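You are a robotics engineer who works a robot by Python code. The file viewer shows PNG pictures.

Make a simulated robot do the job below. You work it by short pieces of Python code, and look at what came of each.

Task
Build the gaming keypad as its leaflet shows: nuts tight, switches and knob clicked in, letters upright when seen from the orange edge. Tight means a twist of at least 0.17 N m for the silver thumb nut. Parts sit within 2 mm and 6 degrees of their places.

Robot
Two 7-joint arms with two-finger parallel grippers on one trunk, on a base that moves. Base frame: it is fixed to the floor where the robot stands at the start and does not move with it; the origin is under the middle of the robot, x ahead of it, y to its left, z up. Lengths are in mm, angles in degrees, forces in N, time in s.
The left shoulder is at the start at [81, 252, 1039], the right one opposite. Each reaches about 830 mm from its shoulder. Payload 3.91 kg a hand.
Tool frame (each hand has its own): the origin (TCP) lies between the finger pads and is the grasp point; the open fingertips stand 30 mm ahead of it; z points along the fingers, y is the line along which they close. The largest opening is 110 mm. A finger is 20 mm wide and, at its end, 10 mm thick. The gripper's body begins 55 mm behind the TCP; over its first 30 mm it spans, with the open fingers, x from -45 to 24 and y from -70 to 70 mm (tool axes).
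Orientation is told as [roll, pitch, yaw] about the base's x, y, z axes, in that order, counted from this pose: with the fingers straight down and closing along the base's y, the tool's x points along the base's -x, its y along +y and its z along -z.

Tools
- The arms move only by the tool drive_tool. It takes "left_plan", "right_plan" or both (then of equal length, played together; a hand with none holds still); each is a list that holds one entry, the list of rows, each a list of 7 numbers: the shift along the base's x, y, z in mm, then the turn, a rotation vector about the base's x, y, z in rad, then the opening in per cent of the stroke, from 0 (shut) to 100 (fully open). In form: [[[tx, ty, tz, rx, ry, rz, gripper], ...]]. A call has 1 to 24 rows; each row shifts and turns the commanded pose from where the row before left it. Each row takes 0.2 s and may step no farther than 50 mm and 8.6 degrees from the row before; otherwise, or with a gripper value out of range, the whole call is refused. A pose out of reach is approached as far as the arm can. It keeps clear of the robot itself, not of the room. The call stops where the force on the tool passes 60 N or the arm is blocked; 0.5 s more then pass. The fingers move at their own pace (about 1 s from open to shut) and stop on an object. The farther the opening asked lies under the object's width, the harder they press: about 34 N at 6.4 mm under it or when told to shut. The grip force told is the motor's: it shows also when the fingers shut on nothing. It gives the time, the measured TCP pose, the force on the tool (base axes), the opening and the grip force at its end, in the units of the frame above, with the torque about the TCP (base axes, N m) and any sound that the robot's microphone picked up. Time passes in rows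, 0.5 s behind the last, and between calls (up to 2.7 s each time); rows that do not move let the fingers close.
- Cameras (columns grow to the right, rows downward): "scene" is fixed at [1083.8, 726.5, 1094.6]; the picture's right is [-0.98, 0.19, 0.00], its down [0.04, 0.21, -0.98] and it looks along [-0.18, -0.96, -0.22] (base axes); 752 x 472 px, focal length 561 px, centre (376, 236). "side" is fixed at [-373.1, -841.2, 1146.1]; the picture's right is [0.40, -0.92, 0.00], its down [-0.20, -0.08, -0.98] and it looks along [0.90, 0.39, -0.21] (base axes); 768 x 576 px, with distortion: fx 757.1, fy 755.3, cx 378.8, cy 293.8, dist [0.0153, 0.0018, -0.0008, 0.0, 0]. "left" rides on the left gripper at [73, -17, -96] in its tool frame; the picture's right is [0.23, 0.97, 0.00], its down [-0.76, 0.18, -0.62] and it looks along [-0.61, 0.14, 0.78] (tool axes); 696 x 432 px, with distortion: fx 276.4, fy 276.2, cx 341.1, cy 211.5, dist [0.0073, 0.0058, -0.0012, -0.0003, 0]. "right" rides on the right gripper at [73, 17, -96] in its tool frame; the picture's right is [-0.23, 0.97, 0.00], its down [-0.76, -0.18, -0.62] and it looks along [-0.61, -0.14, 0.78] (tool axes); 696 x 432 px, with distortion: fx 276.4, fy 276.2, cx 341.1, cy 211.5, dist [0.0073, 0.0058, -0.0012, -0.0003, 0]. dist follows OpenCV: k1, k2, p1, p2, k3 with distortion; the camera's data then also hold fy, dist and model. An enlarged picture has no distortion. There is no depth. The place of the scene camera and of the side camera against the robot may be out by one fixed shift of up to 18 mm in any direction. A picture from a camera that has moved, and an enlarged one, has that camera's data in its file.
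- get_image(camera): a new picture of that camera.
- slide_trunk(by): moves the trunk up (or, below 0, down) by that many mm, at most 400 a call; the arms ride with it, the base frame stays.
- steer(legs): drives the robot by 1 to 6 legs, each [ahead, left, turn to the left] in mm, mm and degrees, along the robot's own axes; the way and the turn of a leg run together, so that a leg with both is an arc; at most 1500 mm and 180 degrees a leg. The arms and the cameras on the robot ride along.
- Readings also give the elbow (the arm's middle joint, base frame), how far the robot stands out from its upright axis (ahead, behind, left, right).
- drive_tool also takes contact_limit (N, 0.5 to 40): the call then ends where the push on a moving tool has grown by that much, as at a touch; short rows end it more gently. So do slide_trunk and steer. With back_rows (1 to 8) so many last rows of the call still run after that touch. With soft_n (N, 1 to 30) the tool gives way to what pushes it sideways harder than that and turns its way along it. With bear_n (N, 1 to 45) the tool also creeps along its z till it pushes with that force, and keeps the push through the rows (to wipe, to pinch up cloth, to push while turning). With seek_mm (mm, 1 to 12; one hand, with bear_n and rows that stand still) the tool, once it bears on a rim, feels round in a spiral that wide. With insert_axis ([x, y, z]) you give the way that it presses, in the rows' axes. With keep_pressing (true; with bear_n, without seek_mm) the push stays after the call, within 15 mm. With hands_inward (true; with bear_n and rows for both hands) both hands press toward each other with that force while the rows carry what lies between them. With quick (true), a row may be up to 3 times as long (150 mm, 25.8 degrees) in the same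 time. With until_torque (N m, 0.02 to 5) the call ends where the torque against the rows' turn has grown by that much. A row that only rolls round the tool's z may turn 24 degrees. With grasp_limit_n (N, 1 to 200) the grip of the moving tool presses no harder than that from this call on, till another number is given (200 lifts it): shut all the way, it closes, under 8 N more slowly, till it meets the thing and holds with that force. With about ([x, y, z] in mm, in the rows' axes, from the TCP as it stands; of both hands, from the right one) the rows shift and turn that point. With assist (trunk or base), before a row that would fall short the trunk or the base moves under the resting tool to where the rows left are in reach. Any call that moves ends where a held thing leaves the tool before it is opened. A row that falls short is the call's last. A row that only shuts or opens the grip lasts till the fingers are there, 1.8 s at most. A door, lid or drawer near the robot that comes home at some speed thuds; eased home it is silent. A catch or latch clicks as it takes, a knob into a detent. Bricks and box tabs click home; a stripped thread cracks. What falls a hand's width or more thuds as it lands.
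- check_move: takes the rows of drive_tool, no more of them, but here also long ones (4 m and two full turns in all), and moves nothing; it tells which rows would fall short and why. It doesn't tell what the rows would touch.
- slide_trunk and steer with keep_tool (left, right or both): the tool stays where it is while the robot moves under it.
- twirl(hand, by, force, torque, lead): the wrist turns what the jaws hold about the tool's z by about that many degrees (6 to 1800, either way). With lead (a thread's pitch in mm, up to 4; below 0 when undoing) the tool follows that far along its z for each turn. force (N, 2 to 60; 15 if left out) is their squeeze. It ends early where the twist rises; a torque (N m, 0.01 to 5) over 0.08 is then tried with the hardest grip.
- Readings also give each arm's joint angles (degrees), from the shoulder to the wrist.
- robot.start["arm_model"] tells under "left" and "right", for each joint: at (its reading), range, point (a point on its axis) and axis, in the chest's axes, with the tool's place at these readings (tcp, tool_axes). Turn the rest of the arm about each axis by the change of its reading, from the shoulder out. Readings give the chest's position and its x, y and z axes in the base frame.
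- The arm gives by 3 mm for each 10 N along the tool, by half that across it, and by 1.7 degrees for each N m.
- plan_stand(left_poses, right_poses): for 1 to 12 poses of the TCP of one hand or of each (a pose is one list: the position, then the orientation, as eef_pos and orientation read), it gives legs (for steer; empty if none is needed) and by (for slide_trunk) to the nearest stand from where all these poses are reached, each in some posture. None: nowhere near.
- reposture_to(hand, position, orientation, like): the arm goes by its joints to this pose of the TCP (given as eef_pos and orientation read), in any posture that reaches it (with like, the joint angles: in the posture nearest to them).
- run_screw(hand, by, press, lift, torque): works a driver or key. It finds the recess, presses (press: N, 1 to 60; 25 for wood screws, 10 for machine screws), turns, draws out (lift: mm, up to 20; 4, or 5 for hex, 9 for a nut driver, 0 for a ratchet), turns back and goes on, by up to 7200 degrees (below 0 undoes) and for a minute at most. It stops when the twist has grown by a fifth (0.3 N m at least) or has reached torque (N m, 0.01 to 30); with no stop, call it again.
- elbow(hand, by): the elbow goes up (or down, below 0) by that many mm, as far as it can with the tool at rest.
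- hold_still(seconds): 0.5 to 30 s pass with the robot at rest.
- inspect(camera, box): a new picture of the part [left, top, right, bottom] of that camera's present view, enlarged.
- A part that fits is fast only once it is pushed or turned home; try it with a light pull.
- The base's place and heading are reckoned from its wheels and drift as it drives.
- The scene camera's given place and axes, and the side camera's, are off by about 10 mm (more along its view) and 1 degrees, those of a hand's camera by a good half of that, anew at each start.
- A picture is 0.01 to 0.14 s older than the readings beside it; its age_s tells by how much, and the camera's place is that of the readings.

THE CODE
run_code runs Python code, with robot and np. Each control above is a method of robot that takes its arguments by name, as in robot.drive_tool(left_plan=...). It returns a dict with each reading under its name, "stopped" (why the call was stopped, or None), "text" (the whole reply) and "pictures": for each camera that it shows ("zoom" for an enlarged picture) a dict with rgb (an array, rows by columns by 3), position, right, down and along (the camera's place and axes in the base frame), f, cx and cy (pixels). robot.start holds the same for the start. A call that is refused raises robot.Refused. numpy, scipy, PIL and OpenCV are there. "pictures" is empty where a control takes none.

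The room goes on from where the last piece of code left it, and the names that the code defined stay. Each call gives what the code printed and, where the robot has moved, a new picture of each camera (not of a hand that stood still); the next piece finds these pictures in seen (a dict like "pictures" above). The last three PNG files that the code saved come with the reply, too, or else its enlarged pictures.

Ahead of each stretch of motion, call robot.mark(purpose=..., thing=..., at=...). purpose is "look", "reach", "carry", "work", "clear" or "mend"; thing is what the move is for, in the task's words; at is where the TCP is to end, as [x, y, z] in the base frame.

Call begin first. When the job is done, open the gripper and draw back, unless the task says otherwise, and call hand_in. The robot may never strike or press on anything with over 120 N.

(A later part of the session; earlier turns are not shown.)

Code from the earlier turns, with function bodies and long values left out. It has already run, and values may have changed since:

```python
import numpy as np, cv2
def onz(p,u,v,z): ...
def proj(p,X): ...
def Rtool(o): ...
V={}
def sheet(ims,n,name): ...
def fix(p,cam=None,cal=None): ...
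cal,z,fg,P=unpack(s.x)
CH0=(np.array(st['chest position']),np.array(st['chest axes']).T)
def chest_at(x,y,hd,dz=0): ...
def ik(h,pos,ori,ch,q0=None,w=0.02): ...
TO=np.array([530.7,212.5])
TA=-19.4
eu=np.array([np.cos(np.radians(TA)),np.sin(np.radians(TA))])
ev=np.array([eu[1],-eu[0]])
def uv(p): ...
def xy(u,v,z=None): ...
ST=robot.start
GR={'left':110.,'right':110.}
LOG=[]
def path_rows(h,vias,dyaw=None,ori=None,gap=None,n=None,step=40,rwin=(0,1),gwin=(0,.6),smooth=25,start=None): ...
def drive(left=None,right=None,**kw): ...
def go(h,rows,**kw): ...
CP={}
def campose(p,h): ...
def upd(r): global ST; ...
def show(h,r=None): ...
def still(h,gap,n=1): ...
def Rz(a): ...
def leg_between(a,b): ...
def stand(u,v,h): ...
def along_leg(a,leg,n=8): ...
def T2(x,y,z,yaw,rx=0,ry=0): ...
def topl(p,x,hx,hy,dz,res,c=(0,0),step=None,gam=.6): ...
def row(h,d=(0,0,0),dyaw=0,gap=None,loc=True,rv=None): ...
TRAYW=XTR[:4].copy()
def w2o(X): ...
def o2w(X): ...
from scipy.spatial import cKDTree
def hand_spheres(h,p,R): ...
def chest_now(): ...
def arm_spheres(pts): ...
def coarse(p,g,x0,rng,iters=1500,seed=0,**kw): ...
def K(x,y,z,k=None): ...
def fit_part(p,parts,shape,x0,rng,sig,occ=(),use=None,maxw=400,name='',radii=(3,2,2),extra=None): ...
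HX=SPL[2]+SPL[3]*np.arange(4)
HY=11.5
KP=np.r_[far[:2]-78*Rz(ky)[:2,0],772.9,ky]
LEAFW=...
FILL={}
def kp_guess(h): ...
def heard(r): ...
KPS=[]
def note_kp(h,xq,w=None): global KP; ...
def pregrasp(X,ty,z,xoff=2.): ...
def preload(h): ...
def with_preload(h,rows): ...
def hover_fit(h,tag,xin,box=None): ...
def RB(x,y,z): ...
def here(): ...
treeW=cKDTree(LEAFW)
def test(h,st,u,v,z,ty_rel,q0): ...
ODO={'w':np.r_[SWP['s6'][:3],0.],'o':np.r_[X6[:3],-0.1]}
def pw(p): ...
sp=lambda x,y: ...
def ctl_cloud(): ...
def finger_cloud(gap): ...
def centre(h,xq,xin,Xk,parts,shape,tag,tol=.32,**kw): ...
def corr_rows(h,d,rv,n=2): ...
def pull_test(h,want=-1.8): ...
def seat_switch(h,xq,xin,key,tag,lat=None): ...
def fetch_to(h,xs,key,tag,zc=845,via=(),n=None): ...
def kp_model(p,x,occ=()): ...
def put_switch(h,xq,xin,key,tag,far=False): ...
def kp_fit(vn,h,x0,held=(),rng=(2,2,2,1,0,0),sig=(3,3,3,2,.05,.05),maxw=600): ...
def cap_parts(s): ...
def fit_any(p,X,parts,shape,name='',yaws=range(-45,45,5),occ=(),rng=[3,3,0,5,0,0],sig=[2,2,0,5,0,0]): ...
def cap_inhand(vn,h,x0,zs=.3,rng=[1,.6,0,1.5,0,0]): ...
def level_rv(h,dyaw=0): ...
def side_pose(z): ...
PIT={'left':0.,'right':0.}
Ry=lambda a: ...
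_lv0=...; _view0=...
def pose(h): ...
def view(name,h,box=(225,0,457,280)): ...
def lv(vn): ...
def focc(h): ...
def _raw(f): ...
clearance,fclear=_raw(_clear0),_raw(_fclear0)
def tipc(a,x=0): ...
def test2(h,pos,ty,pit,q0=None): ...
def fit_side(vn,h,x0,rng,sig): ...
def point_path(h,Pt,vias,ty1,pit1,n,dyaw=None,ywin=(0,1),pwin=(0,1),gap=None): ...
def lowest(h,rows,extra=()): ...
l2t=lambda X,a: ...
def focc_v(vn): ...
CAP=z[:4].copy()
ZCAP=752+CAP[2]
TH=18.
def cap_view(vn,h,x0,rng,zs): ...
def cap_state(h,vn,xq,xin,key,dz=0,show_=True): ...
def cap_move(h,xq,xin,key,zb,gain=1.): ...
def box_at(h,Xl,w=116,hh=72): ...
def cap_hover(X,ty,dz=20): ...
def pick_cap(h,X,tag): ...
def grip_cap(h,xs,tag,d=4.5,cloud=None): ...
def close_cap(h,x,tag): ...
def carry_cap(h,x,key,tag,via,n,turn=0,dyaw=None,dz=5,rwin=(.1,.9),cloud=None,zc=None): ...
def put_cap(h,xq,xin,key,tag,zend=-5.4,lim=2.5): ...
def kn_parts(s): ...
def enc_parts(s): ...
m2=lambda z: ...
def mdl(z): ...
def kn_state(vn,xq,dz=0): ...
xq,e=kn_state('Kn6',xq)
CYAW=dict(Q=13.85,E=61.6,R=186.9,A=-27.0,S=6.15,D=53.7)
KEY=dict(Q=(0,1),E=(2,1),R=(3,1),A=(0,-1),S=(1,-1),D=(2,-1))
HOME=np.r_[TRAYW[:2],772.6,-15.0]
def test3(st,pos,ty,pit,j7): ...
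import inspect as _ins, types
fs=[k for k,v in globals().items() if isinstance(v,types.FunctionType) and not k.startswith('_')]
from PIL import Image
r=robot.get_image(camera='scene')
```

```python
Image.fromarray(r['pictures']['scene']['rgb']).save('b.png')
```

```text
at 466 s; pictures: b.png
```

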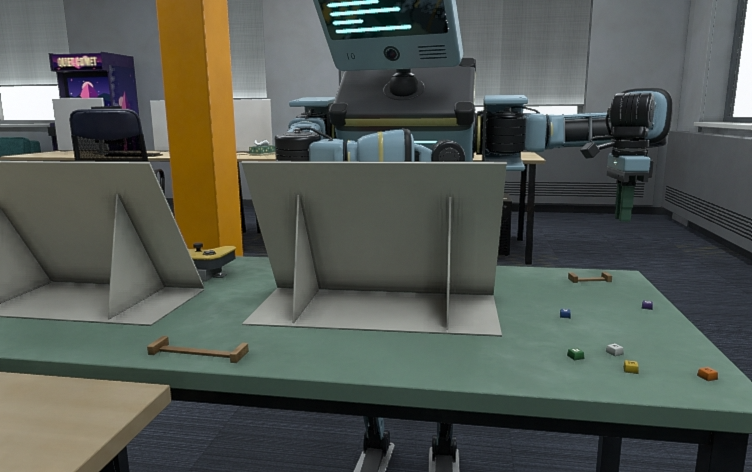

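```python
show('right');show('left');print(KP,xq,ODO,here(),HOME,FILL,PIT,GR)
print({k:P[k] for k in 'QERASD' if k in P}, [k for k in P])
Image.fromarray(r['pictures']['scene']['rgb']).save('b.png')
```

```text
right t 466.2 pos [ 715.45 -412.5   809.94] ori [ 0.06  0.04 -4.6 ] F [-1.8, 0.3, 0.7] T [-0.01, -0.01, -0.01] gap 19.9 23.5 q [117.9, -5.8, -91.4, 96.2, -95.8, 89.8, -3.8] elbow [1012.5, -488.9, 1003.7] | stopped: None
left t 466.2 pos [ 361.78 -314.57  898.89] ori [ -0.01   0.08 163.94] F [-0.8, 1.0, -1.3] T [0.0, 0.03, -0.03] gap 16.0 0.0 q [118.7, 99.9, -75.5, 124.9, -83.7, 97.3, -60.1] elbow [165.7, -553.6, 1044.5] | stopped: None
[ 759.17 -426.14  772.83  163.72] [-44.69   9.62 -35.85 -11.61   0.05   0.05] {'w': array([1174.03, -576.88,  769.6 ,    0.  ]), 'o': array([1135.27, -574.21,  769.6 ,   -0.1 ])} [ 736.57 -808.14   69.5 ] [952.69   0.67 772.6  -15.  ] {(0, -1): 'sw', (0, 1): 'sw', (3, -1): 'cap', (3, 1): 'sw', (1, 1): 'cap', (1, -1): 'sw', (2, 1): 'sw', (2, -1): 'sw', 'knob': 'knob'} {'left': 0.0, 'right': 0.0} {'left': 16.0, 'right': 0.0}
{'Q': array([623.4 ,  26.46, 762.81]), 'E': array([634.05,  79.54, 762.81]), 'R': array([686.46,  28.62, 762.81]), 'A': array([ 620.67, -124.09,  762.81]), 'S': array([549.26, 117.36, 762.81]), 'D': array([ 457.91, -136.42,  762.81])} ['S', 'A', 'Q', 'E', 'R', 'D', 'W', 'n1', 'n2', 's1', 's2', 's4', 's5', 's6', 'p0', 'p1', 'p2', 'p3', 'p4', 'p5', 'p6', 'p7', 'p8', 'p9', 'p10', 'p11', 'p12', 'p13', 'p14', 'p15', 'p16', 'p17', 'p18']
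at 466 s; pictures: b.png
```

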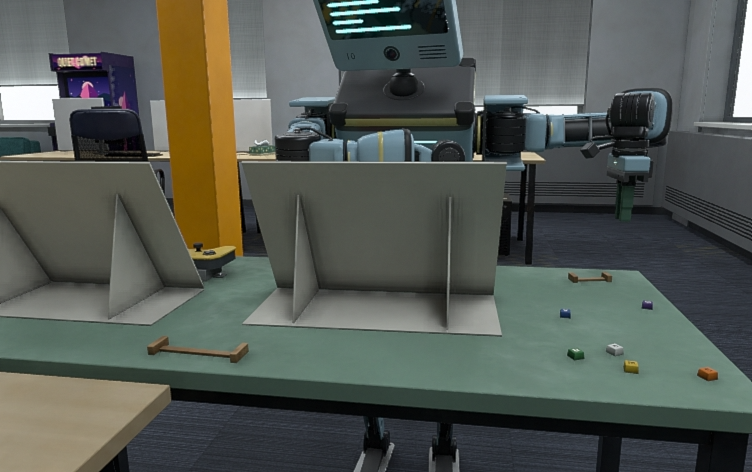

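```python
r=robot.get_image(camera='side');ps=fix(r['pictures']['side'],'side')
im=r['pictures']['side']['rgb'].copy()
for u in range(0,1400,200):
    for v in range(-600,700,200):
        q=proj(ps,xy(u,v,752)[None])[0]
        if 0<q[0]<768 and 0<q[1]<576:
            cv2.circle(im,(int(q[0]),int(q[1])),2,(255,0,0),-1);cv2.putText(im,f'{u},{v}',(int(q[0])+2,int(q[1])-2),0,.3,(255,255,0),1)
Image.fromarray(im).resize((1536,1152),Image.LANCZOS).save('a.png')
print(TA,eu,ev,TO)
print({k:v for k,v in ST.items() if 'stand' in k or 'chest' in k or 'trunk' in k})
L_=np.array([uv(p_) for p_ in LEAFW]);print(L_.min(0),L_.max(0))
for z0 in (752,800,850,900,950,1000):
    s_=L_[(L_[:,2]>=z0)&(L_[:,2]<z0+50)&(L_[:,0]>800)];print(z0,s_.min(0).round(),s_.max(0).round())
print([ (l['time_s'],l['robot x, y, heading']) for i,l in enumerate(LOG) if 'robot x, y, heading' in l and (i==0 or l['robot x, y, heading']!=LOG[i-1].get('robot x, y, heading'))][:40])
```

```text
-19.4 [ 0.94 -0.33] [-0.33 -0.94] [530.7 212.5]
{'trunk travel left (down, up)': [-298.0, 216.0], 'stands out': [468.0, 316.0, 651.0, 312.0], 'chest position': [718.1, -743.0, 1046.3], 'chest axes': [[0.2896, 0.7798, -0.555], [-0.9374, 0.3481, -0.0001], [0.1932, 0.5203, 0.8318]]}
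[ 307.69 -345.85  755.  ] [1306.31  375.57 1021.  ]
752 [ 878. -346.  755.] [1306.  332.  800.]
800 [ 878. -346.  800.] [1306.  307.  849.]
850 [ 878. -346.  851.] [1306.  277.  900.]
900 [878. 199. 901.] [1306.  252.  945.]
950 [878. 200. 952.] [1306.  223.  995.]
1000 [ 878.  186. 1004.] [1306.  195. 1021.]
[(5.3, [0.2, -0.0, -0.2]), (25.6, [998.3, 399.9, -111.6]), (27.1, [998.2, 400.0, -111.6]), (29.5, [998.3, 400.0, -111.6]), (31.3, [998.2, 400.0, -111.6]), (34.9, [998.2, 400.1, -111.6]), (37.3, [998.2, 400.0, -111.6]), (40.4, [998.3, 400.1, -111.6]), (41.7, [998.2, 400.0, -111.6]), (159.8, [998.2, 400.1, -111.6]), (160.9, [998.2, 400.0, -111.6]), (166.4, [998.3, 400.0, -111.6]), (170.0, [998.2, 400.0, -111.6]), (172.7, [998.2, 400.1, -111.6]), (176.5, [998.3, 400.0, -111.6]), (182.9, [998.2, 400.0, -111.6]), (185.6, [998.2, 400.1, -111.7]), (189.3, [998.2, 400.0, -111.6]), (201.5, [998.3, 400.0, -111.6]), (205.1, [998.2, 400.0, -111.6]), (208.1, [998.2, 400.1, -111.6]), (208.6, [998.2, 400.0, -111.6]), (209.0, [998.3, 400.0, -111.6]), (209.3, [998.2, 400.1, -111.6]), (209.9, [998.3, 400.0, -111.6]), (210.4, [998.2, 400.0, -111.6]), (210.8, [998.3, 400.0, -111.6]), (211.2, [998.2, 400.1, -111.7]), (211.6, [998.2, 400.0, -111.6]), (212.4, [998.3, 400.0, -111.6]), (213.1, [998.2, 400.1, -111.6]), (215.9, [998.2, 400.0, -111.6]), (219.6, [998.2, 400.1, -111.6]), (220.3, [998.2, 400.0, -111.6]), (223.3, [998.2, 400.1, -111.6]), (225.4, [998.3, 400.0, -111.6]), (227.6, [998.2, 400.1, -111.6]), (229.4, [998.2, 400.0, -111.6]), (232.2, [998.3, 400.1, -111.6]), (232.9, [998.2, 400.0, -111.6])]
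at 466 s; pictures: a.png
```

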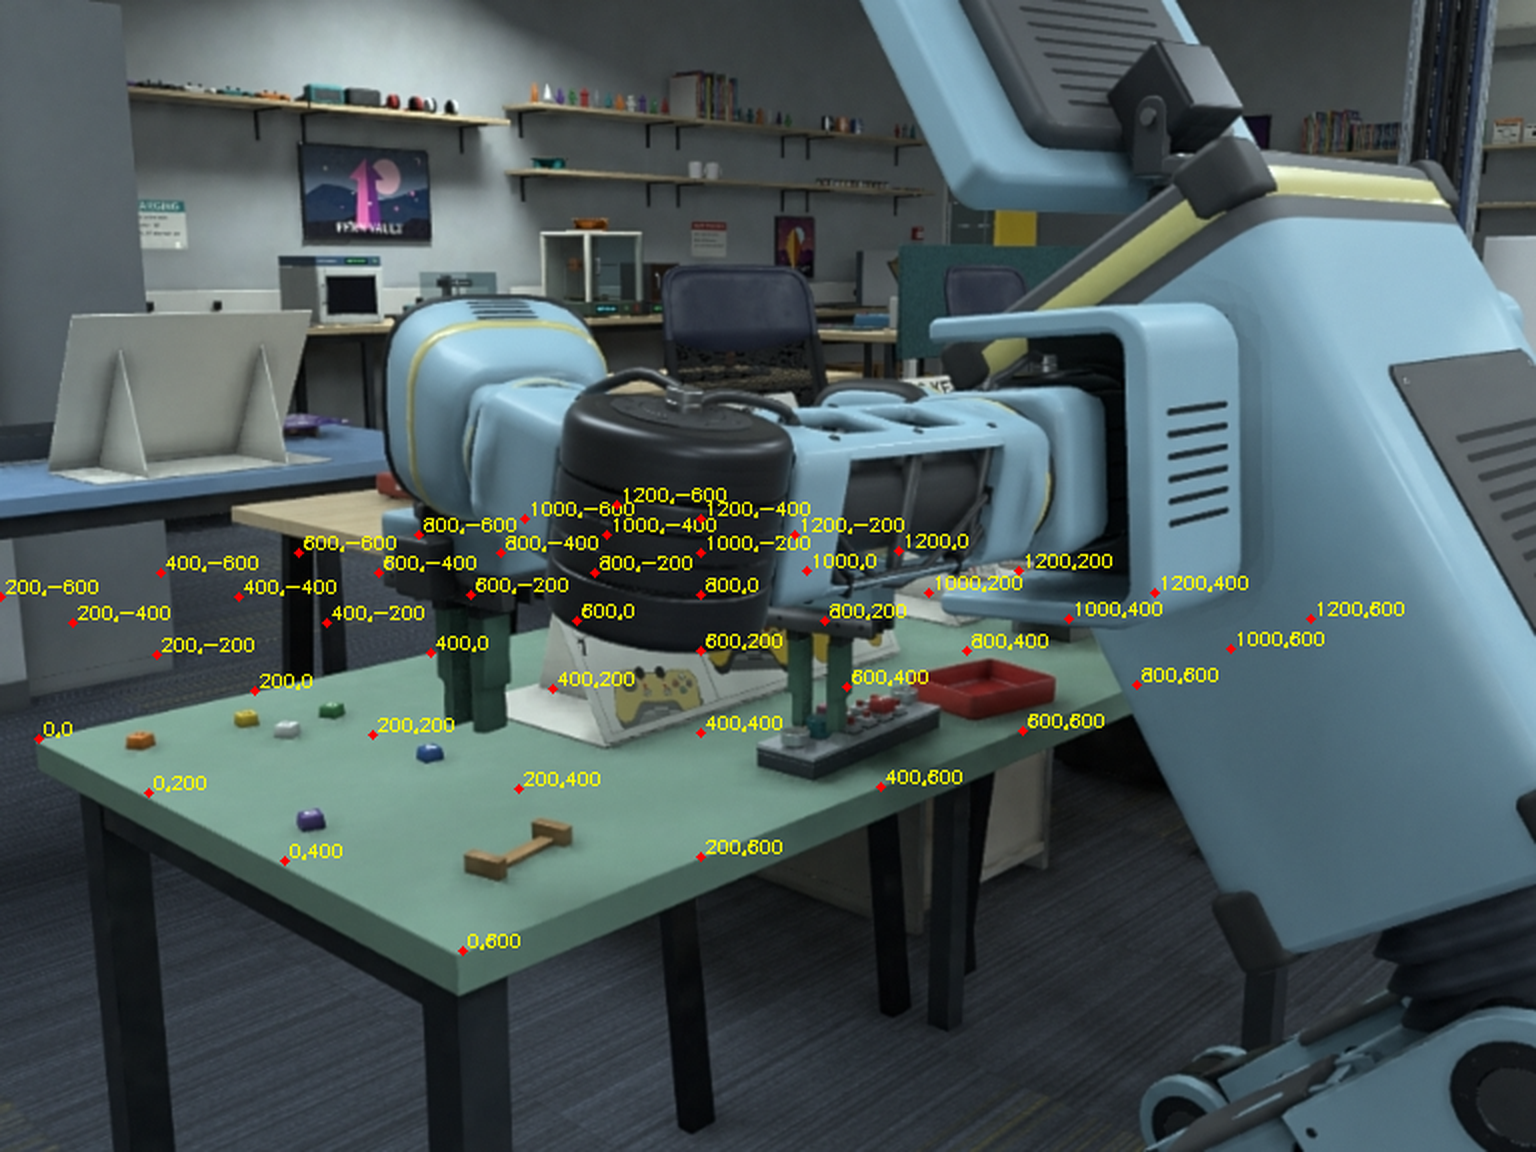

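```python
treeW=cKDTree(np.array(LEAFW))
print(len(LEAFW))
def spheres_rel(h,rel,ty_rel,q0):
    b=np.array(ST['robot x, y, heading']);pos=RB(*rel);R=Rtool([0,0,b[2]+ty_rel]);q,e,pts=ik(h,pos,R,chest_now(),q0)
    S=np.r_[hand_spheres(h,pos,R),arm_spheres(pts)];S=S.copy();S[:,:2]=(S[:,:2]-b[:2])@Rz(b[2])[:2,:2];return S,q,e
def walk_clear(S,sts):
    out=[]
    for a,b in zip(sts,sts[1:]):
        lg=leg_between(a,b);best=(1e9,)
        for i,s_ in enumerate(along_leg(a,lg,16)):
            W=S[:,:3]@Rz(s_[2]).T+[s_[0],s_[1],0];d=treeW.query(W)[0]-S[:,3];best=min(best,(round(d.min()),i,int(d.argmin())))
        out.append(best)
    return out
a0=here();sts=[a0,stand(120,1000,90),stand(-580,300,0),stand(120,-420,-90),stand(375,-315,-90)]
for s_ in sts[1:]:
    pass
print([np.round(leg_between(a,b)).tolist() for a,b in zip(sts,sts[1:])],uv(a0[:2]))
for rel,tyr in (((340,480,900),94.5),((280,400,900),94.5),((280,420,930),94.5),((300,380,900),80)):
    S,q,e=spheres_rel('left',rel,tyr,ST['left_joint angles']);print('left',rel,q.round(),round(e,1),walk_clear(S,sts),'maxy',(S[:,1]+S[:,3]).max().round())
for rel,tyr in (((375,66,850),-85.7),((360,40,850),-85.7),((380,-40,850),-85)):
    S,q,e=spheres_rel('right',rel,tyr,ST['right_joint angles']);print('right',rel,q.round(),round(e,1),walk_clear(S,sts))
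st=sts[-1];print('HOME rel',(HOME[:2]-st[:2])@Rz(st[2])[:2,:2],HOME[3]-st[2], 'now rel yaw',KP[3]-ST['robot x, y, heading'][2])
print([(l['time_s'],l['robot x, y, heading'],l.get('right_eef_pos'),l.get('stopped')) for i,l in enumerate(LOG) if 'robot x, y, heading' in l and i and np.abs(np.array(l['robot x, y, heading'])-LOG[i-1].get('robot x, y, heading',[0,0,0])).max()>3])
Image.fromarray(r['pictures']['side']['rgb']).save('a.png')
```

```text
3936
[[-110.0, 412.0, 1.0], [-0.0, 1100.0, -90.0], [-16.0, 1115.0, -90.0], [105.0, 255.0, 0.0]] [533.19 894.31]
left (340, 480, 900) [119.  99. -75. 125. -83.  98. -59.] 0.0 [(295, 0, 15), (592, 15, 15), (173, 15, 25), (81, 15, 10)] maxy 659.0
left (280, 400, 900) [120. 102. -73. 144. -78.  97. -43.] 2.3 [(304, 0, 15), (608, 15, 15), (178, 15, 25), (84, 10, 25)] maxy 658.0
left (280, 420, 930) [123. 103. -69. 141. -74. 102. -47.] 0.0 [(324, 0, 15), (617, 15, 15), (182, 15, 25), (85, 10, 25)] maxy 656.0
left (300, 380, 900) [120.  95. -73. 143. -79.  98. -51.] 0.0 [(277, 0, 1), (586, 15, 10), (168, 15, 25), (83, 10, 25)] maxy 660.0
right (375, 66, 850) [121.   4. -87. 107. -91.  93.   9.] 0.0 [(147, 0, 8), (259, 0, 25), (231, 15, 12), (90, 15, 30)]
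right (360, 40, 850) [121.   8. -87. 114. -91.  93.  12.] 0.0 [(162, 0, 8), (262, 0, 25), (256, 15, 12), (101, 15, 32)]
right (380, -40, 850) [121.  22. -87. 122. -91.  93.   5.] 0.0 [(148, 0, 8), (273, 0, 8), (278, 15, 15), (98, 15, 12)]
HOME rel [374.63  93.39] 94.4 now rel yaw 94.32057159828301
[(25.6, [998.3, 399.9, -111.6], [943.0, -8.0, 890.1], None), (288.7, [293.0, -714.6, 74.1], [638.4, -427.2, 899.7], None), (293.5, [771.4, -829.4, 69.7], [1136.7, -572.2, 899.4], None), (455.5, [697.2, -804.6, 69.4], [715.8, -409.2, 840.7], None)]
at 466 s; pictures: a.png
```

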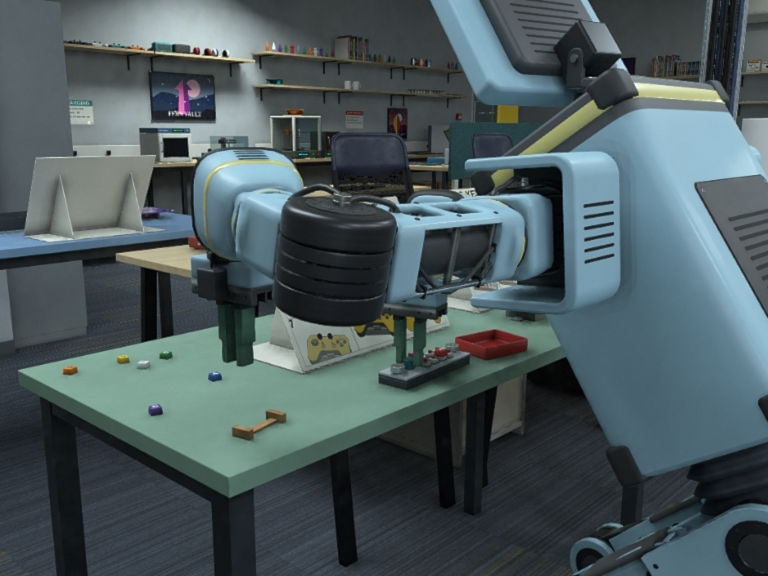

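```python
h='right';print(note_kp(h,xq))
Xk=KPS[-1][1];ty=Xk[3]-180;tg=K(2,0,0,Xk);tg[2]=786.
p0=pose(h)[0];mid=p0+(tg-p0)*.55;mid[2]=p0[2]-3
rows=[row(h,gap=74)]+path_rows(h,[mid,tg],ori=[0,0,ty],gap=74,n=5,rwin=(0,.6),smooth=15)+still(h,74,2)
rows=with_preload(h,rows)
print(np.round(rows,2));cl=clearance(right=rows)
if cl[h][0]>10:
    robot.mark(purpose='reach',thing='keypad',at=list(map(float,tg)))
    r=go(h,rows,grasp_limit_n=60)
    view('kb0',h,(150,0,540,330));xq,im=kp_fit('kb0',h,kp_guess(h),maxw=900);Image.fromarray(im).save('a.png')
```

```text
[ 759.2  -425.64  774.05  163.79]
[[ 0.    0.    0.    0.    0.    0.   67.27]
 [ 7.94 -2.47 -1.07 -0.   -0.   -0.07 67.27]
 [10.49 -3.16 -2.36 -0.   -0.   -0.07 67.27]
 [ 9.88 -2.97 -6.25 -0.   -0.   -0.07 67.27]
 [ 7.6  -2.29 -7.96  0.    0.    0.   67.27]
 [ 5.66 -1.7  -6.29  0.    0.    0.   67.27]
 [ 0.    0.    0.    0.    0.    0.   67.27]
 [ 0.    0.    0.    0.    0.    0.   67.27]]
clearance {'left': (278, 0, 15), 'right': (110, 6, 8), 'between': (167, 0)} q end {'left': [119.0, 100.0, -75.0, 124.0, -84.0, 98.0, -61.0], 'right': [116.0, 2.0, -93.0, 104.0, -98.0, 89.0, 8.0]}
right t 468.6 pos [ 755.05 -426.6   785.36] ori [  0.09   0.01 -16.25] F [-0.2, -0.3, -0.1] T [0.04, -0.02, 0.01] gap 74.2 0.1 q [115.6, 1.8, -93.3, 103.7, -98.8, 88.4, 8.1] elbow [1054.9, -498.5, 987.4] | stopped: None
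kb0 plate [ -1.82  -0.14 -12.28  -0.03  -0.03  -0.02] n 605 score 0.98
at 469 s; pictures: scene, right, side, a.png
```

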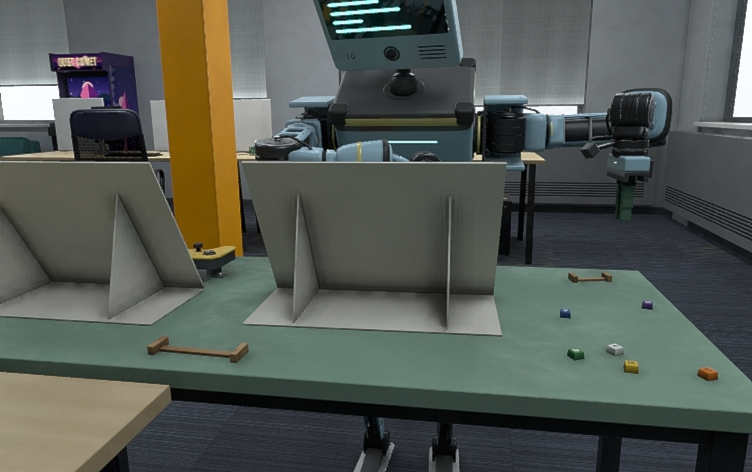

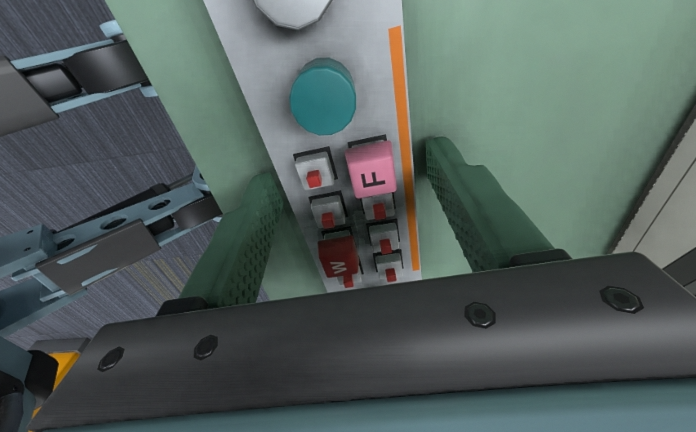

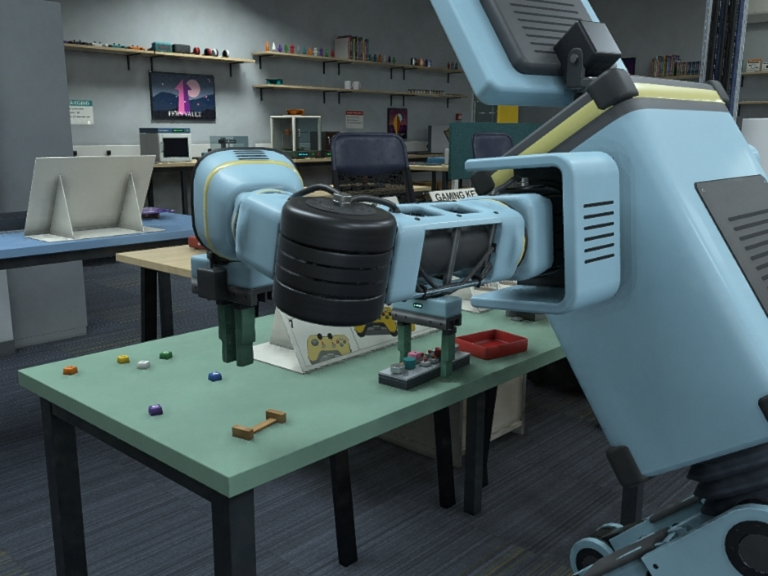

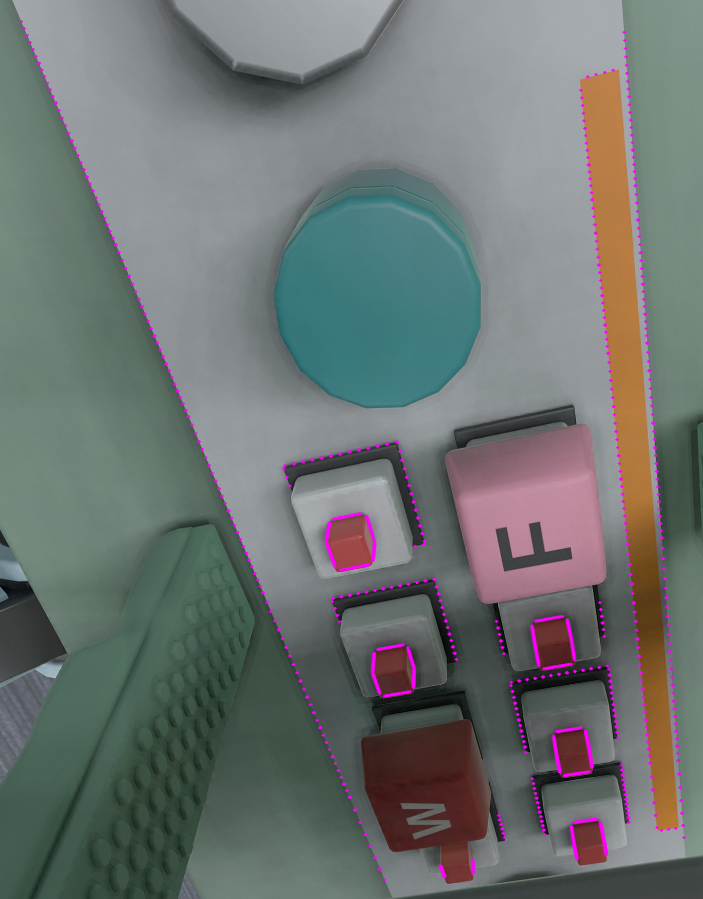

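```python
Vk=lv('kb0');sheet([topl(Vk,np.r_[T2(*xq)([HX[1],HY,18.2]),xq[3]],12,12,0,.06),topl(Vk,np.r_[T2(*xq)([HX[3],-HY,18.2]),xq[3]],12,12,0,.06)],2,'b.png')
r=drive(right=[row(h,gap=0)]+still(h,0,1),grasp_limit_n=60);show(h)
if 55<ST['right_finger_gap']<60:
    robot.mark(purpose='carry',thing='keypad',at=list(map(float,pose(h)[0]+[0,0,66])))
    r=go(h,[row(h,(0,0,d_)) for d_ in (3,7,12,15,14,10,5)]+still(h,0,2));print(ST['right_mean force'],heard(r))
    view('kb1',h,(150,0,540,330));xk1,im=kp_fit('kb1',h,xq,maxw=700);Image.fromarray(im).save('a.png')
```

```text
right t 469.4 pos [ 755.26 -426.4   785.36] ori [  0.1    0.   -16.27] F [-0.3, 0.0, 0.5] T [0.01, -0.03, 0.02] gap 57.9 34.4 q [115.6, 1.8, -93.3, 103.6, -98.8, 88.4, 8.1] elbow [1054.9, -498.5, 987.4] | stopped: None
right t 471.3 pos [ 756.55 -424.16  851.55] ori [  0.08   0.1  -16.32] F [0.6, 0.4, -5.8] T [0.01, 0.04, 0.02] gap 57.9 34.2 q [121.1, 1.4, -86.8, 104.3, -91.9, 93.6, 8.6] elbow [1053.9, -495.7, 1025.0] | stopped: None
[0.02, 0.18, -5.86] []
kb1 plate [ -1.7    0.03 -12.22  -0.02  -0.03  -0.02] n 588 score 0.96
at 471 s; pictures: scene, right, side, b.png, a.png
```

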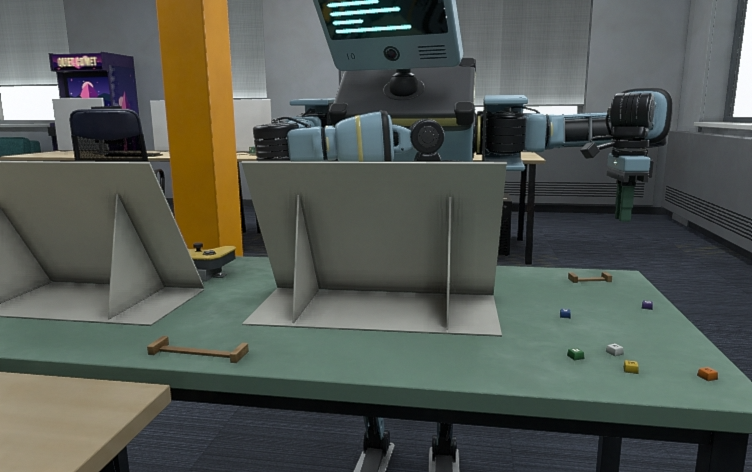

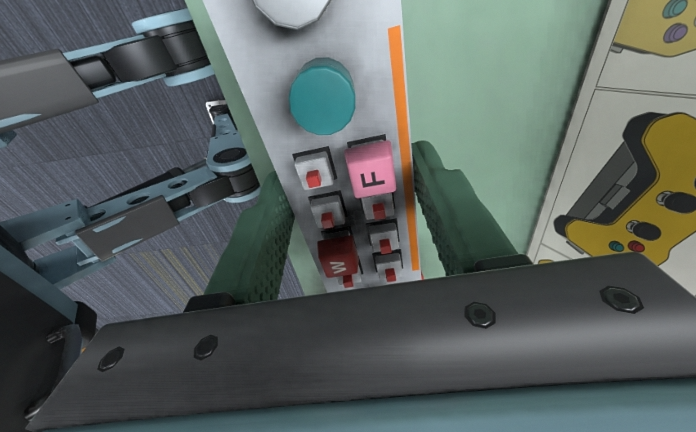

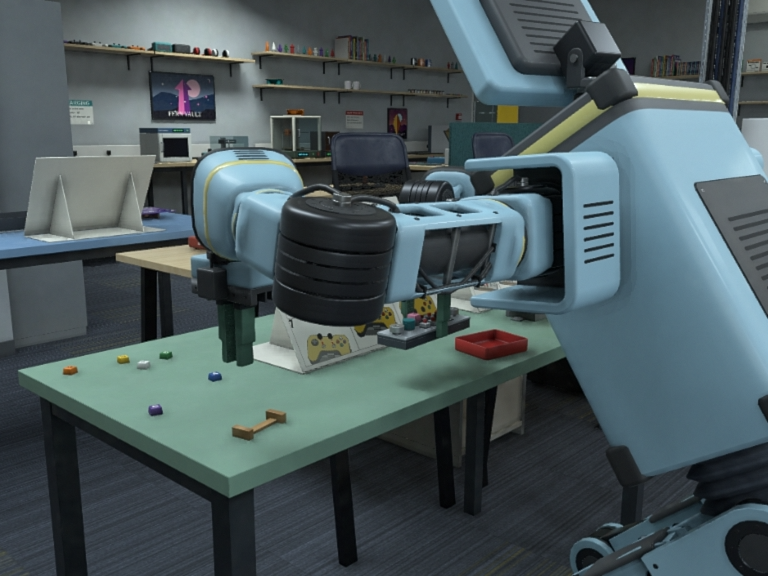

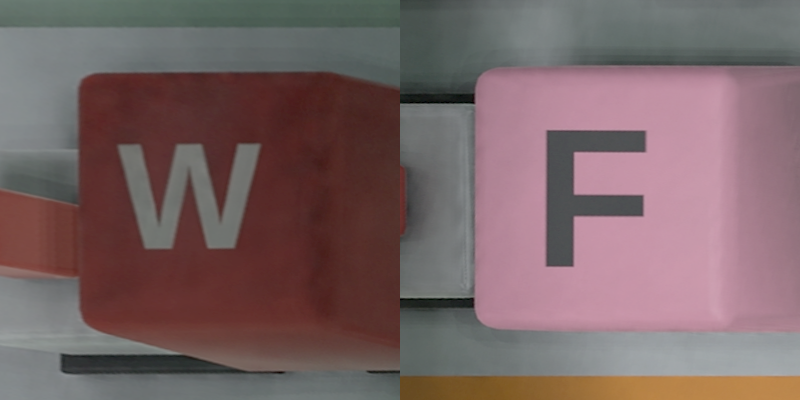

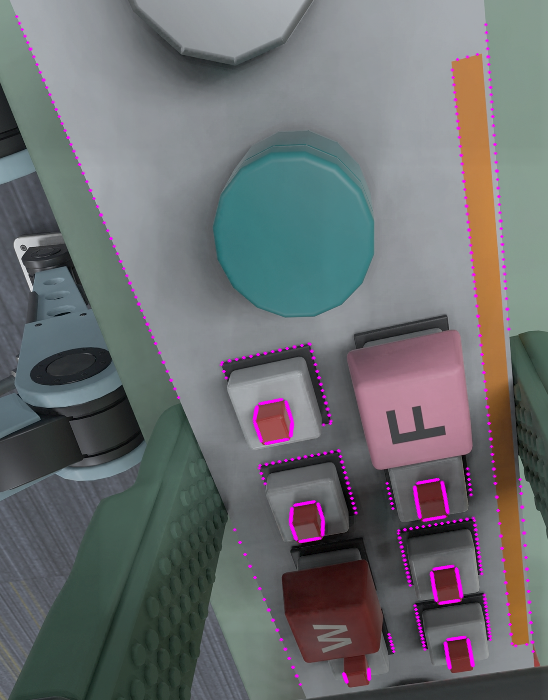

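```python
def walk(sts):
    a=here();legs=[]
    for b in sts:
        b=np.array(b,float);b[2]=a[2]+(b[2]-a[2]+180)%360-180;legs.append(leg_between(a,b));a=b
    print(np.round(legs));r=upd(robot.steer(legs=legs));CP['left']=CP['right']=None
    print(r['stopped'],heard(r));a=here();print('now uv',uv(a[:2]),a[2]-TA,'gap',ST['right_finger_gap'],ST['right_force']);return r
robot.mark(purpose='carry',thing='keypad',at=list(map(float,w2o(np.r_[HOME[:2],850]))))
r=walk([stand(120,1000,90),stand(-590,300,0)])
view('kb2',h,(150,0,540,330));xk2,im=kp_fit('kb2',h,xk1,maxw=500);Image.fromarray(im).save('a.png')
```

```text
[[-110.  412.    1.]
 [  -8. 1107.  -90.]]
None ['cut short: leg 2']
now uv [-578.35  330.83] -2.0 gap 57.9 [1.0, 0.0, -5.7]
kb2 plate [ -1.7    0.01 -12.25  -0.01   0.01  -0.06] n 589 score 0.98
at 516 s; pictures: scene, right, left, side, a.png
```

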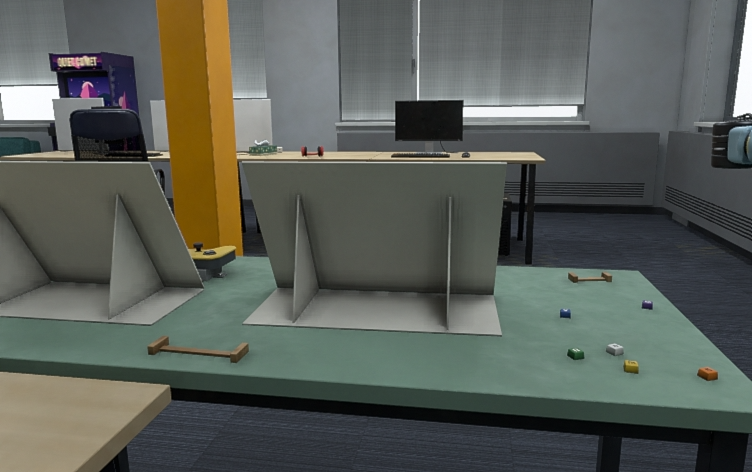

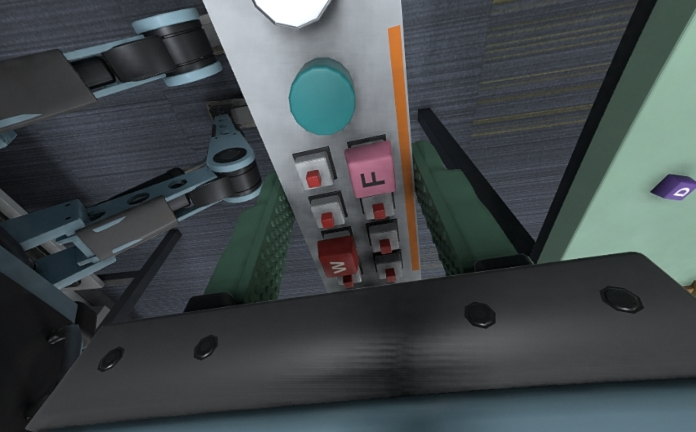

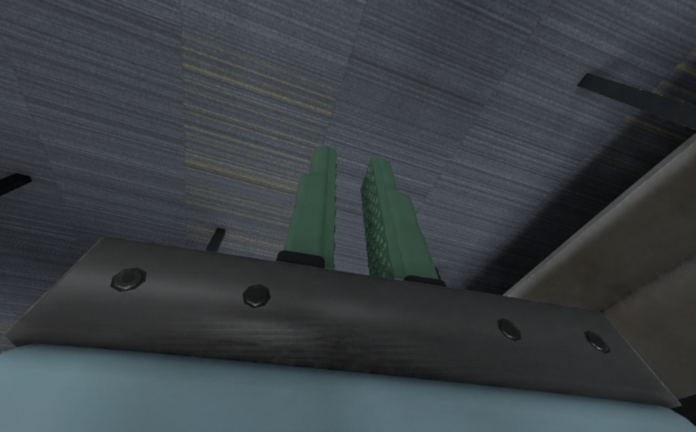

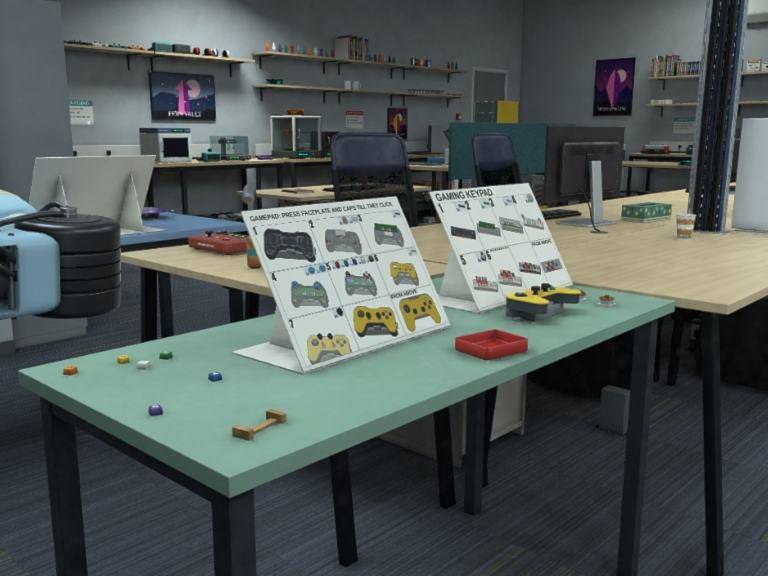

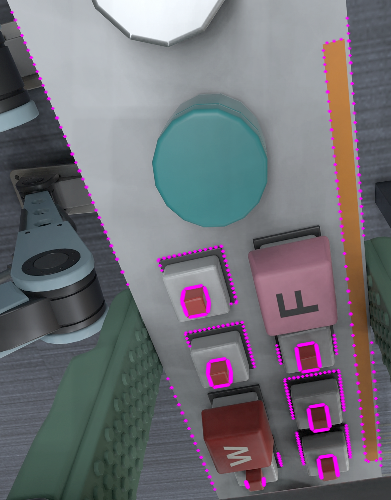

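```python
pr=fix(seen['right'],'right');pw_=pw(pr)
print('D seen',uv(onz(pw_,682,189,762.8)),'known',uv(P['D']))
for px in ((565,258),(620,140),(690,5)): print('edge',uv(onz(pw_,*px,752)))
z=robot.inspect(camera='right',box=[500,0,696,270]);Image.fromarray(z['pictures']['zoom']['rgb']).save('a.png')
print(np.round(leg_between(here(),stand(150,-430,-90))))
```

```text
D seen [ 45.   360.45 762.8 ] known [ 47.24 353.28 762.81]
edge [ -6.64 442.11 752.  ]
edge [ -6.78 314.61 752.  ]
edge [ -5.08 236.88 752.  ]
[ -46. 1163.  -88.]
at 516 s; pictures: a.png
```

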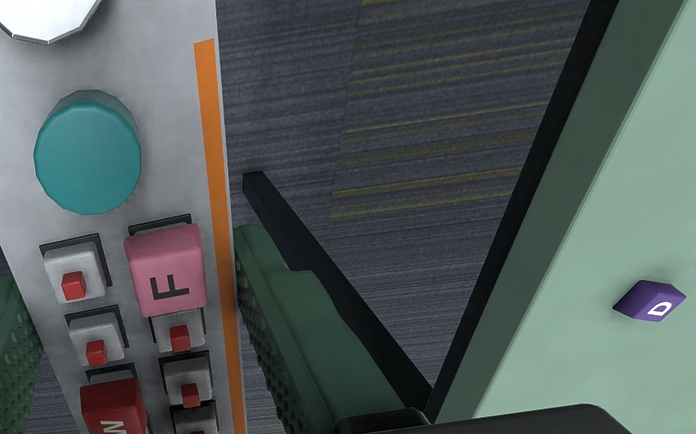

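```python
def reanchor(Xo,Xw,dh=0.):
    """odo point Xo is truly world point Xw; true heading = believed + dh"""
    global ODO
    d=ODO['o'][3]-ODO['w'][3]-dh
    ODO={'w':np.r_[Xw[:2],0,0.],'o':np.r_[Xo[:2],0,d]}
reanchor(onz(pr,682,189,762.8),P['D'])
robot.mark(purpose='carry',thing='keypad',at=list(map(float,w2o(np.r_[HOME[:2],850]))))
r=walk([stand(140,-420,-90)])
view('kb3',h,(150,0,540,330));xk3,im=kp_fit('kb3',h,xk1,maxw=500);Image.fromarray(im).save('a.png')
```

```text
[[ -41. 1141.  -88.]]
None ['cut short: leg 1']
now uv [ 158.73 -408.22] -93.1 gap 57.9 [0.2, -0.1, -7.5]
kb3 plate [ -1.71   0.02 -12.23  -0.02  -0.13  -0.08] n 590 score 0.91
at 548 s; pictures: scene, right, left, side, a.png
```

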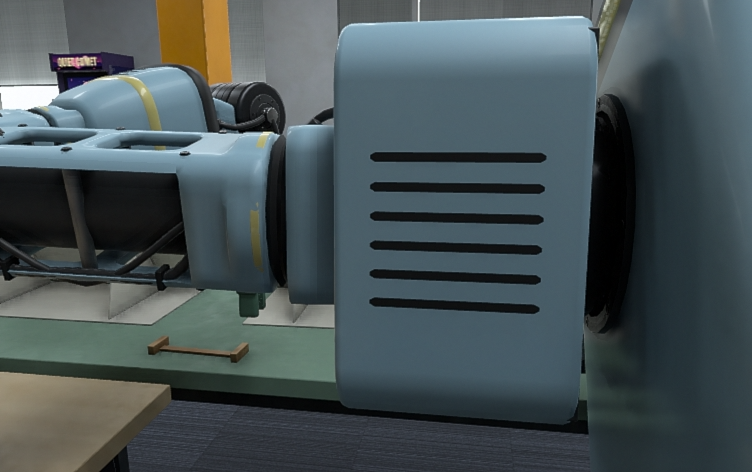

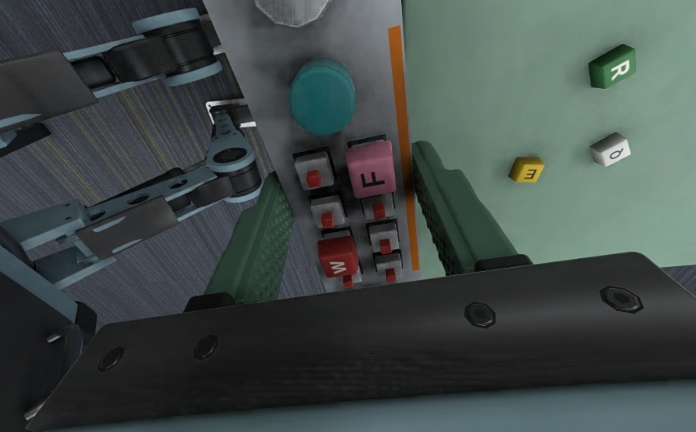

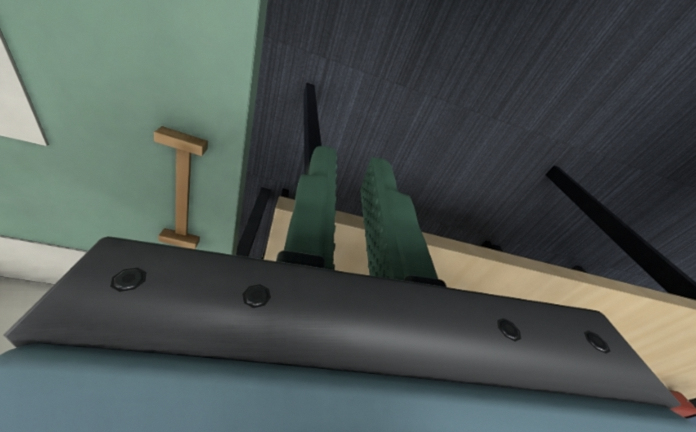

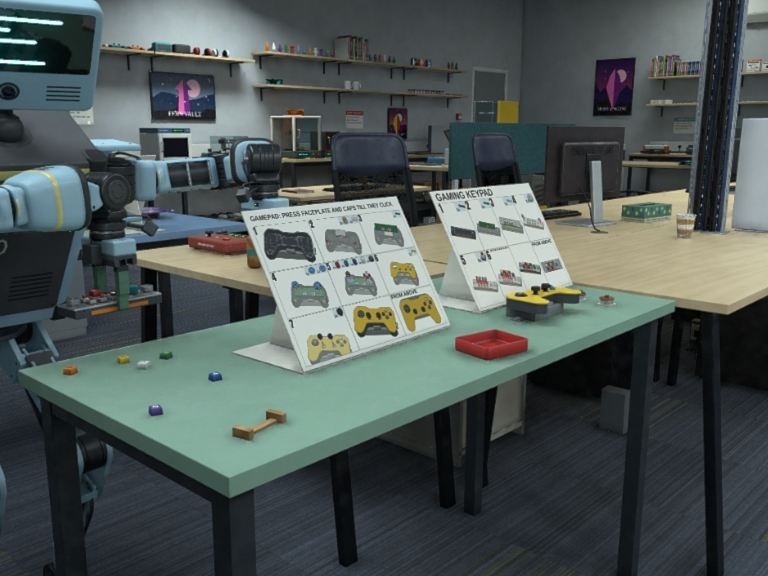

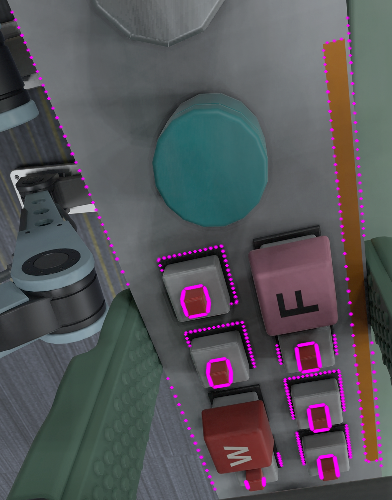

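```python
obs={};ims=[]
for nm,px in (('E',(530,171)),('Q',(615,152)),('R',(618,68))):
    view('w'+nm,h,(px[0]-58,px[1]-36,px[0]+58,px[1]+36));p=V['w'+nm]
    pr=fix(seen['right'],'right');X=onz(pr,*px,ZCAP);dO=ODO['o'][3]-ODO['w'][3]
    x,im=fit_part(p,cap_parts,CAP,np.r_[X,CYAW[nm]+dO,0,0],[6,6,0,6,0,0],[3,3,0,4,0,0],name=nm,radii=(4,3,2));obs[nm]=x;ims+=[im,topl(p,x[:4],12,12,0,.06)]
    print(nm,'seen',uv(o2w(x[:3])),'known',uv(P[nm]),'dyaw',x[3]-dO-CYAW[nm])
sheet(ims,2,'a.png')
pl=pw(fix(seen['left'],'left'))
for px in ((261,5),(250,120),(234,252)): print('edge L',uv(onz(pl,*px,752)))
print('leaflet corner',uv(onz(pl,47,145,753)))
```

```text
E fit [594.92  63.33 763.18  60.55   0.     0.  ] score 0.72
E seen [149.08 103.1  763.18] known [141.65  91.08 762.81] dyaw -0.94766268086628
Q fit [584.11   9.23 763.18  19.69   0.     0.  ] score 0.50
Q seen [156.95 157.7  763.18] known [149.23 144.68 762.81] dyaw 5.942303586748041
R fit [642.8    9.33 763.18 183.99   0.     0.  ] score 0.59
R seen [212.24 138.02 763.18] known [207.99 121.7  762.81] dyaw -2.8105410648335862
edge L [573.78  27.29 752.  ]
edge L [657.92  30.81 752.  ]
edge L [834.38  41.54 752.  ]
leaflet corner [728.66 207.97 753.  ]
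at 548 s; pictures: a.png
```

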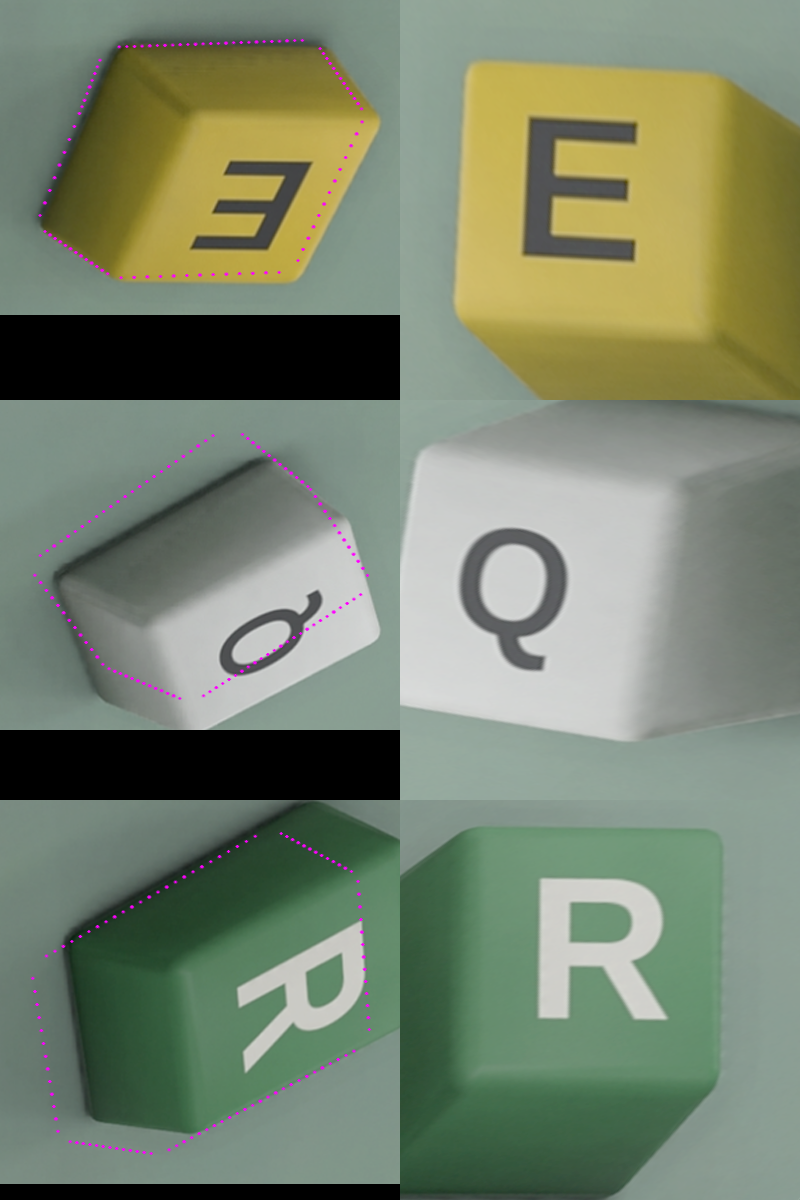

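```python
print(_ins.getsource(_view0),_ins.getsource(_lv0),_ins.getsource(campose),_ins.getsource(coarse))
print(V['wE']['position'],pr['position'],V['wE']['along'],pr['along'],V['wE']['f'],V['wE']['cx'],V['wE']['cy'],V['wE']['rgb'].shape)
show('right')
Image.fromarray(V['wE']['rgb']).save('a.png')
```

```text
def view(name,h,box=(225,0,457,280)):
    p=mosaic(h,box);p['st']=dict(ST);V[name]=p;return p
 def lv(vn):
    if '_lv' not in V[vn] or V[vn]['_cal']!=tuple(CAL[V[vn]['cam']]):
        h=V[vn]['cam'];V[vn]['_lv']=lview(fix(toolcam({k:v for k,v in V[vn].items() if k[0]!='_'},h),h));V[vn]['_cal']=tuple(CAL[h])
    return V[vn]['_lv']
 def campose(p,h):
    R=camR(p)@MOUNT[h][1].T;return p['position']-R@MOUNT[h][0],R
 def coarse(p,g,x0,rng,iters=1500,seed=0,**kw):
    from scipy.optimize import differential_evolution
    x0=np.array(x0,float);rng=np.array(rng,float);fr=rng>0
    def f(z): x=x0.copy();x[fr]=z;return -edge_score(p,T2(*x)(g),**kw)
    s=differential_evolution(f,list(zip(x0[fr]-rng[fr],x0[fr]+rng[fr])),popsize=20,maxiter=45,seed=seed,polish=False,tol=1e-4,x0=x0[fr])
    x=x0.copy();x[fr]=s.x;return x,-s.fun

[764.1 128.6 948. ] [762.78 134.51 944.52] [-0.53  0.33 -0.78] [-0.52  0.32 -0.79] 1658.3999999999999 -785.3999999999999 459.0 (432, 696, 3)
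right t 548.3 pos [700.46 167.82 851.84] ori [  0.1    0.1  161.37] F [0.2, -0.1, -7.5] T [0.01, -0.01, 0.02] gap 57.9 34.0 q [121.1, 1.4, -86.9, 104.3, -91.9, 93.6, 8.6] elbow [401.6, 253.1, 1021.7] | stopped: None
at 548 s; pictures: a.png
```

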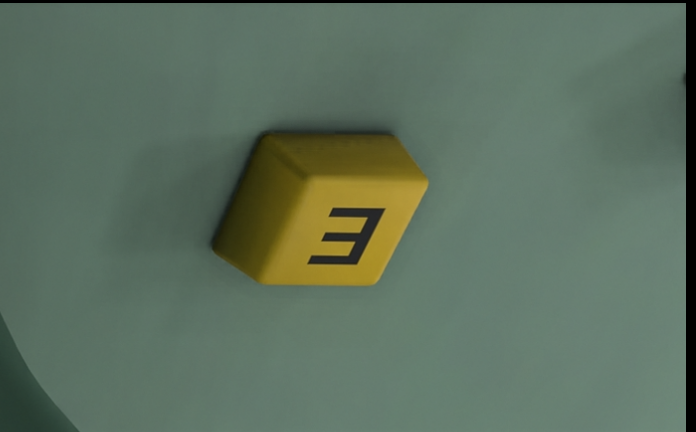

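```python
obs={};ims=[]
for nm,px in (('E',(530,171)),('Q',(615,152)),('R',(618,68))):
    p=fix({k:v for k,v in V['w'+nm].items() if k[0]!='_'},'right');X=onz(pr,*px,ZCAP);dO=ODO['o'][3]-ODO['w'][3]
    x,im=fit_part(p,cap_parts,CAP,np.r_[X,CYAW[nm]+dO,0,0],[6,6,0,6,0,0],[3,3,0,4,0,0],name=nm,radii=(4,3,2));obs[nm]=x;ims+=[im,topl(p,x[:4],12,12,0,.06)]
    print(nm,'seen',uv(o2w(x[:3])),'known',uv(P[nm]),'dyaw',x[3]-dO-CYAW[nm])
sheet(ims,2,'a.png')
```

```text
E fit [598.55  68.38 763.18  57.66   0.     0.  ] score 1.00
E seen [150.82  97.13 763.18] known [141.65  91.08 762.81] dyaw -3.8358697928085164
Q fit [584.99  15.08 763.18  10.45   0.     0.  ] score 0.83
Q seen [155.82 151.9  763.18] known [149.23 144.68 762.81] dyaw -3.303250805273123
R fit [646.42  13.26 763.18 183.46   0.     0.  ] score 0.92
R seen [214.34 133.11 763.18] known [207.99 121.7  762.81] dyaw -3.340302731154594
at 548 s; pictures: a.png
```

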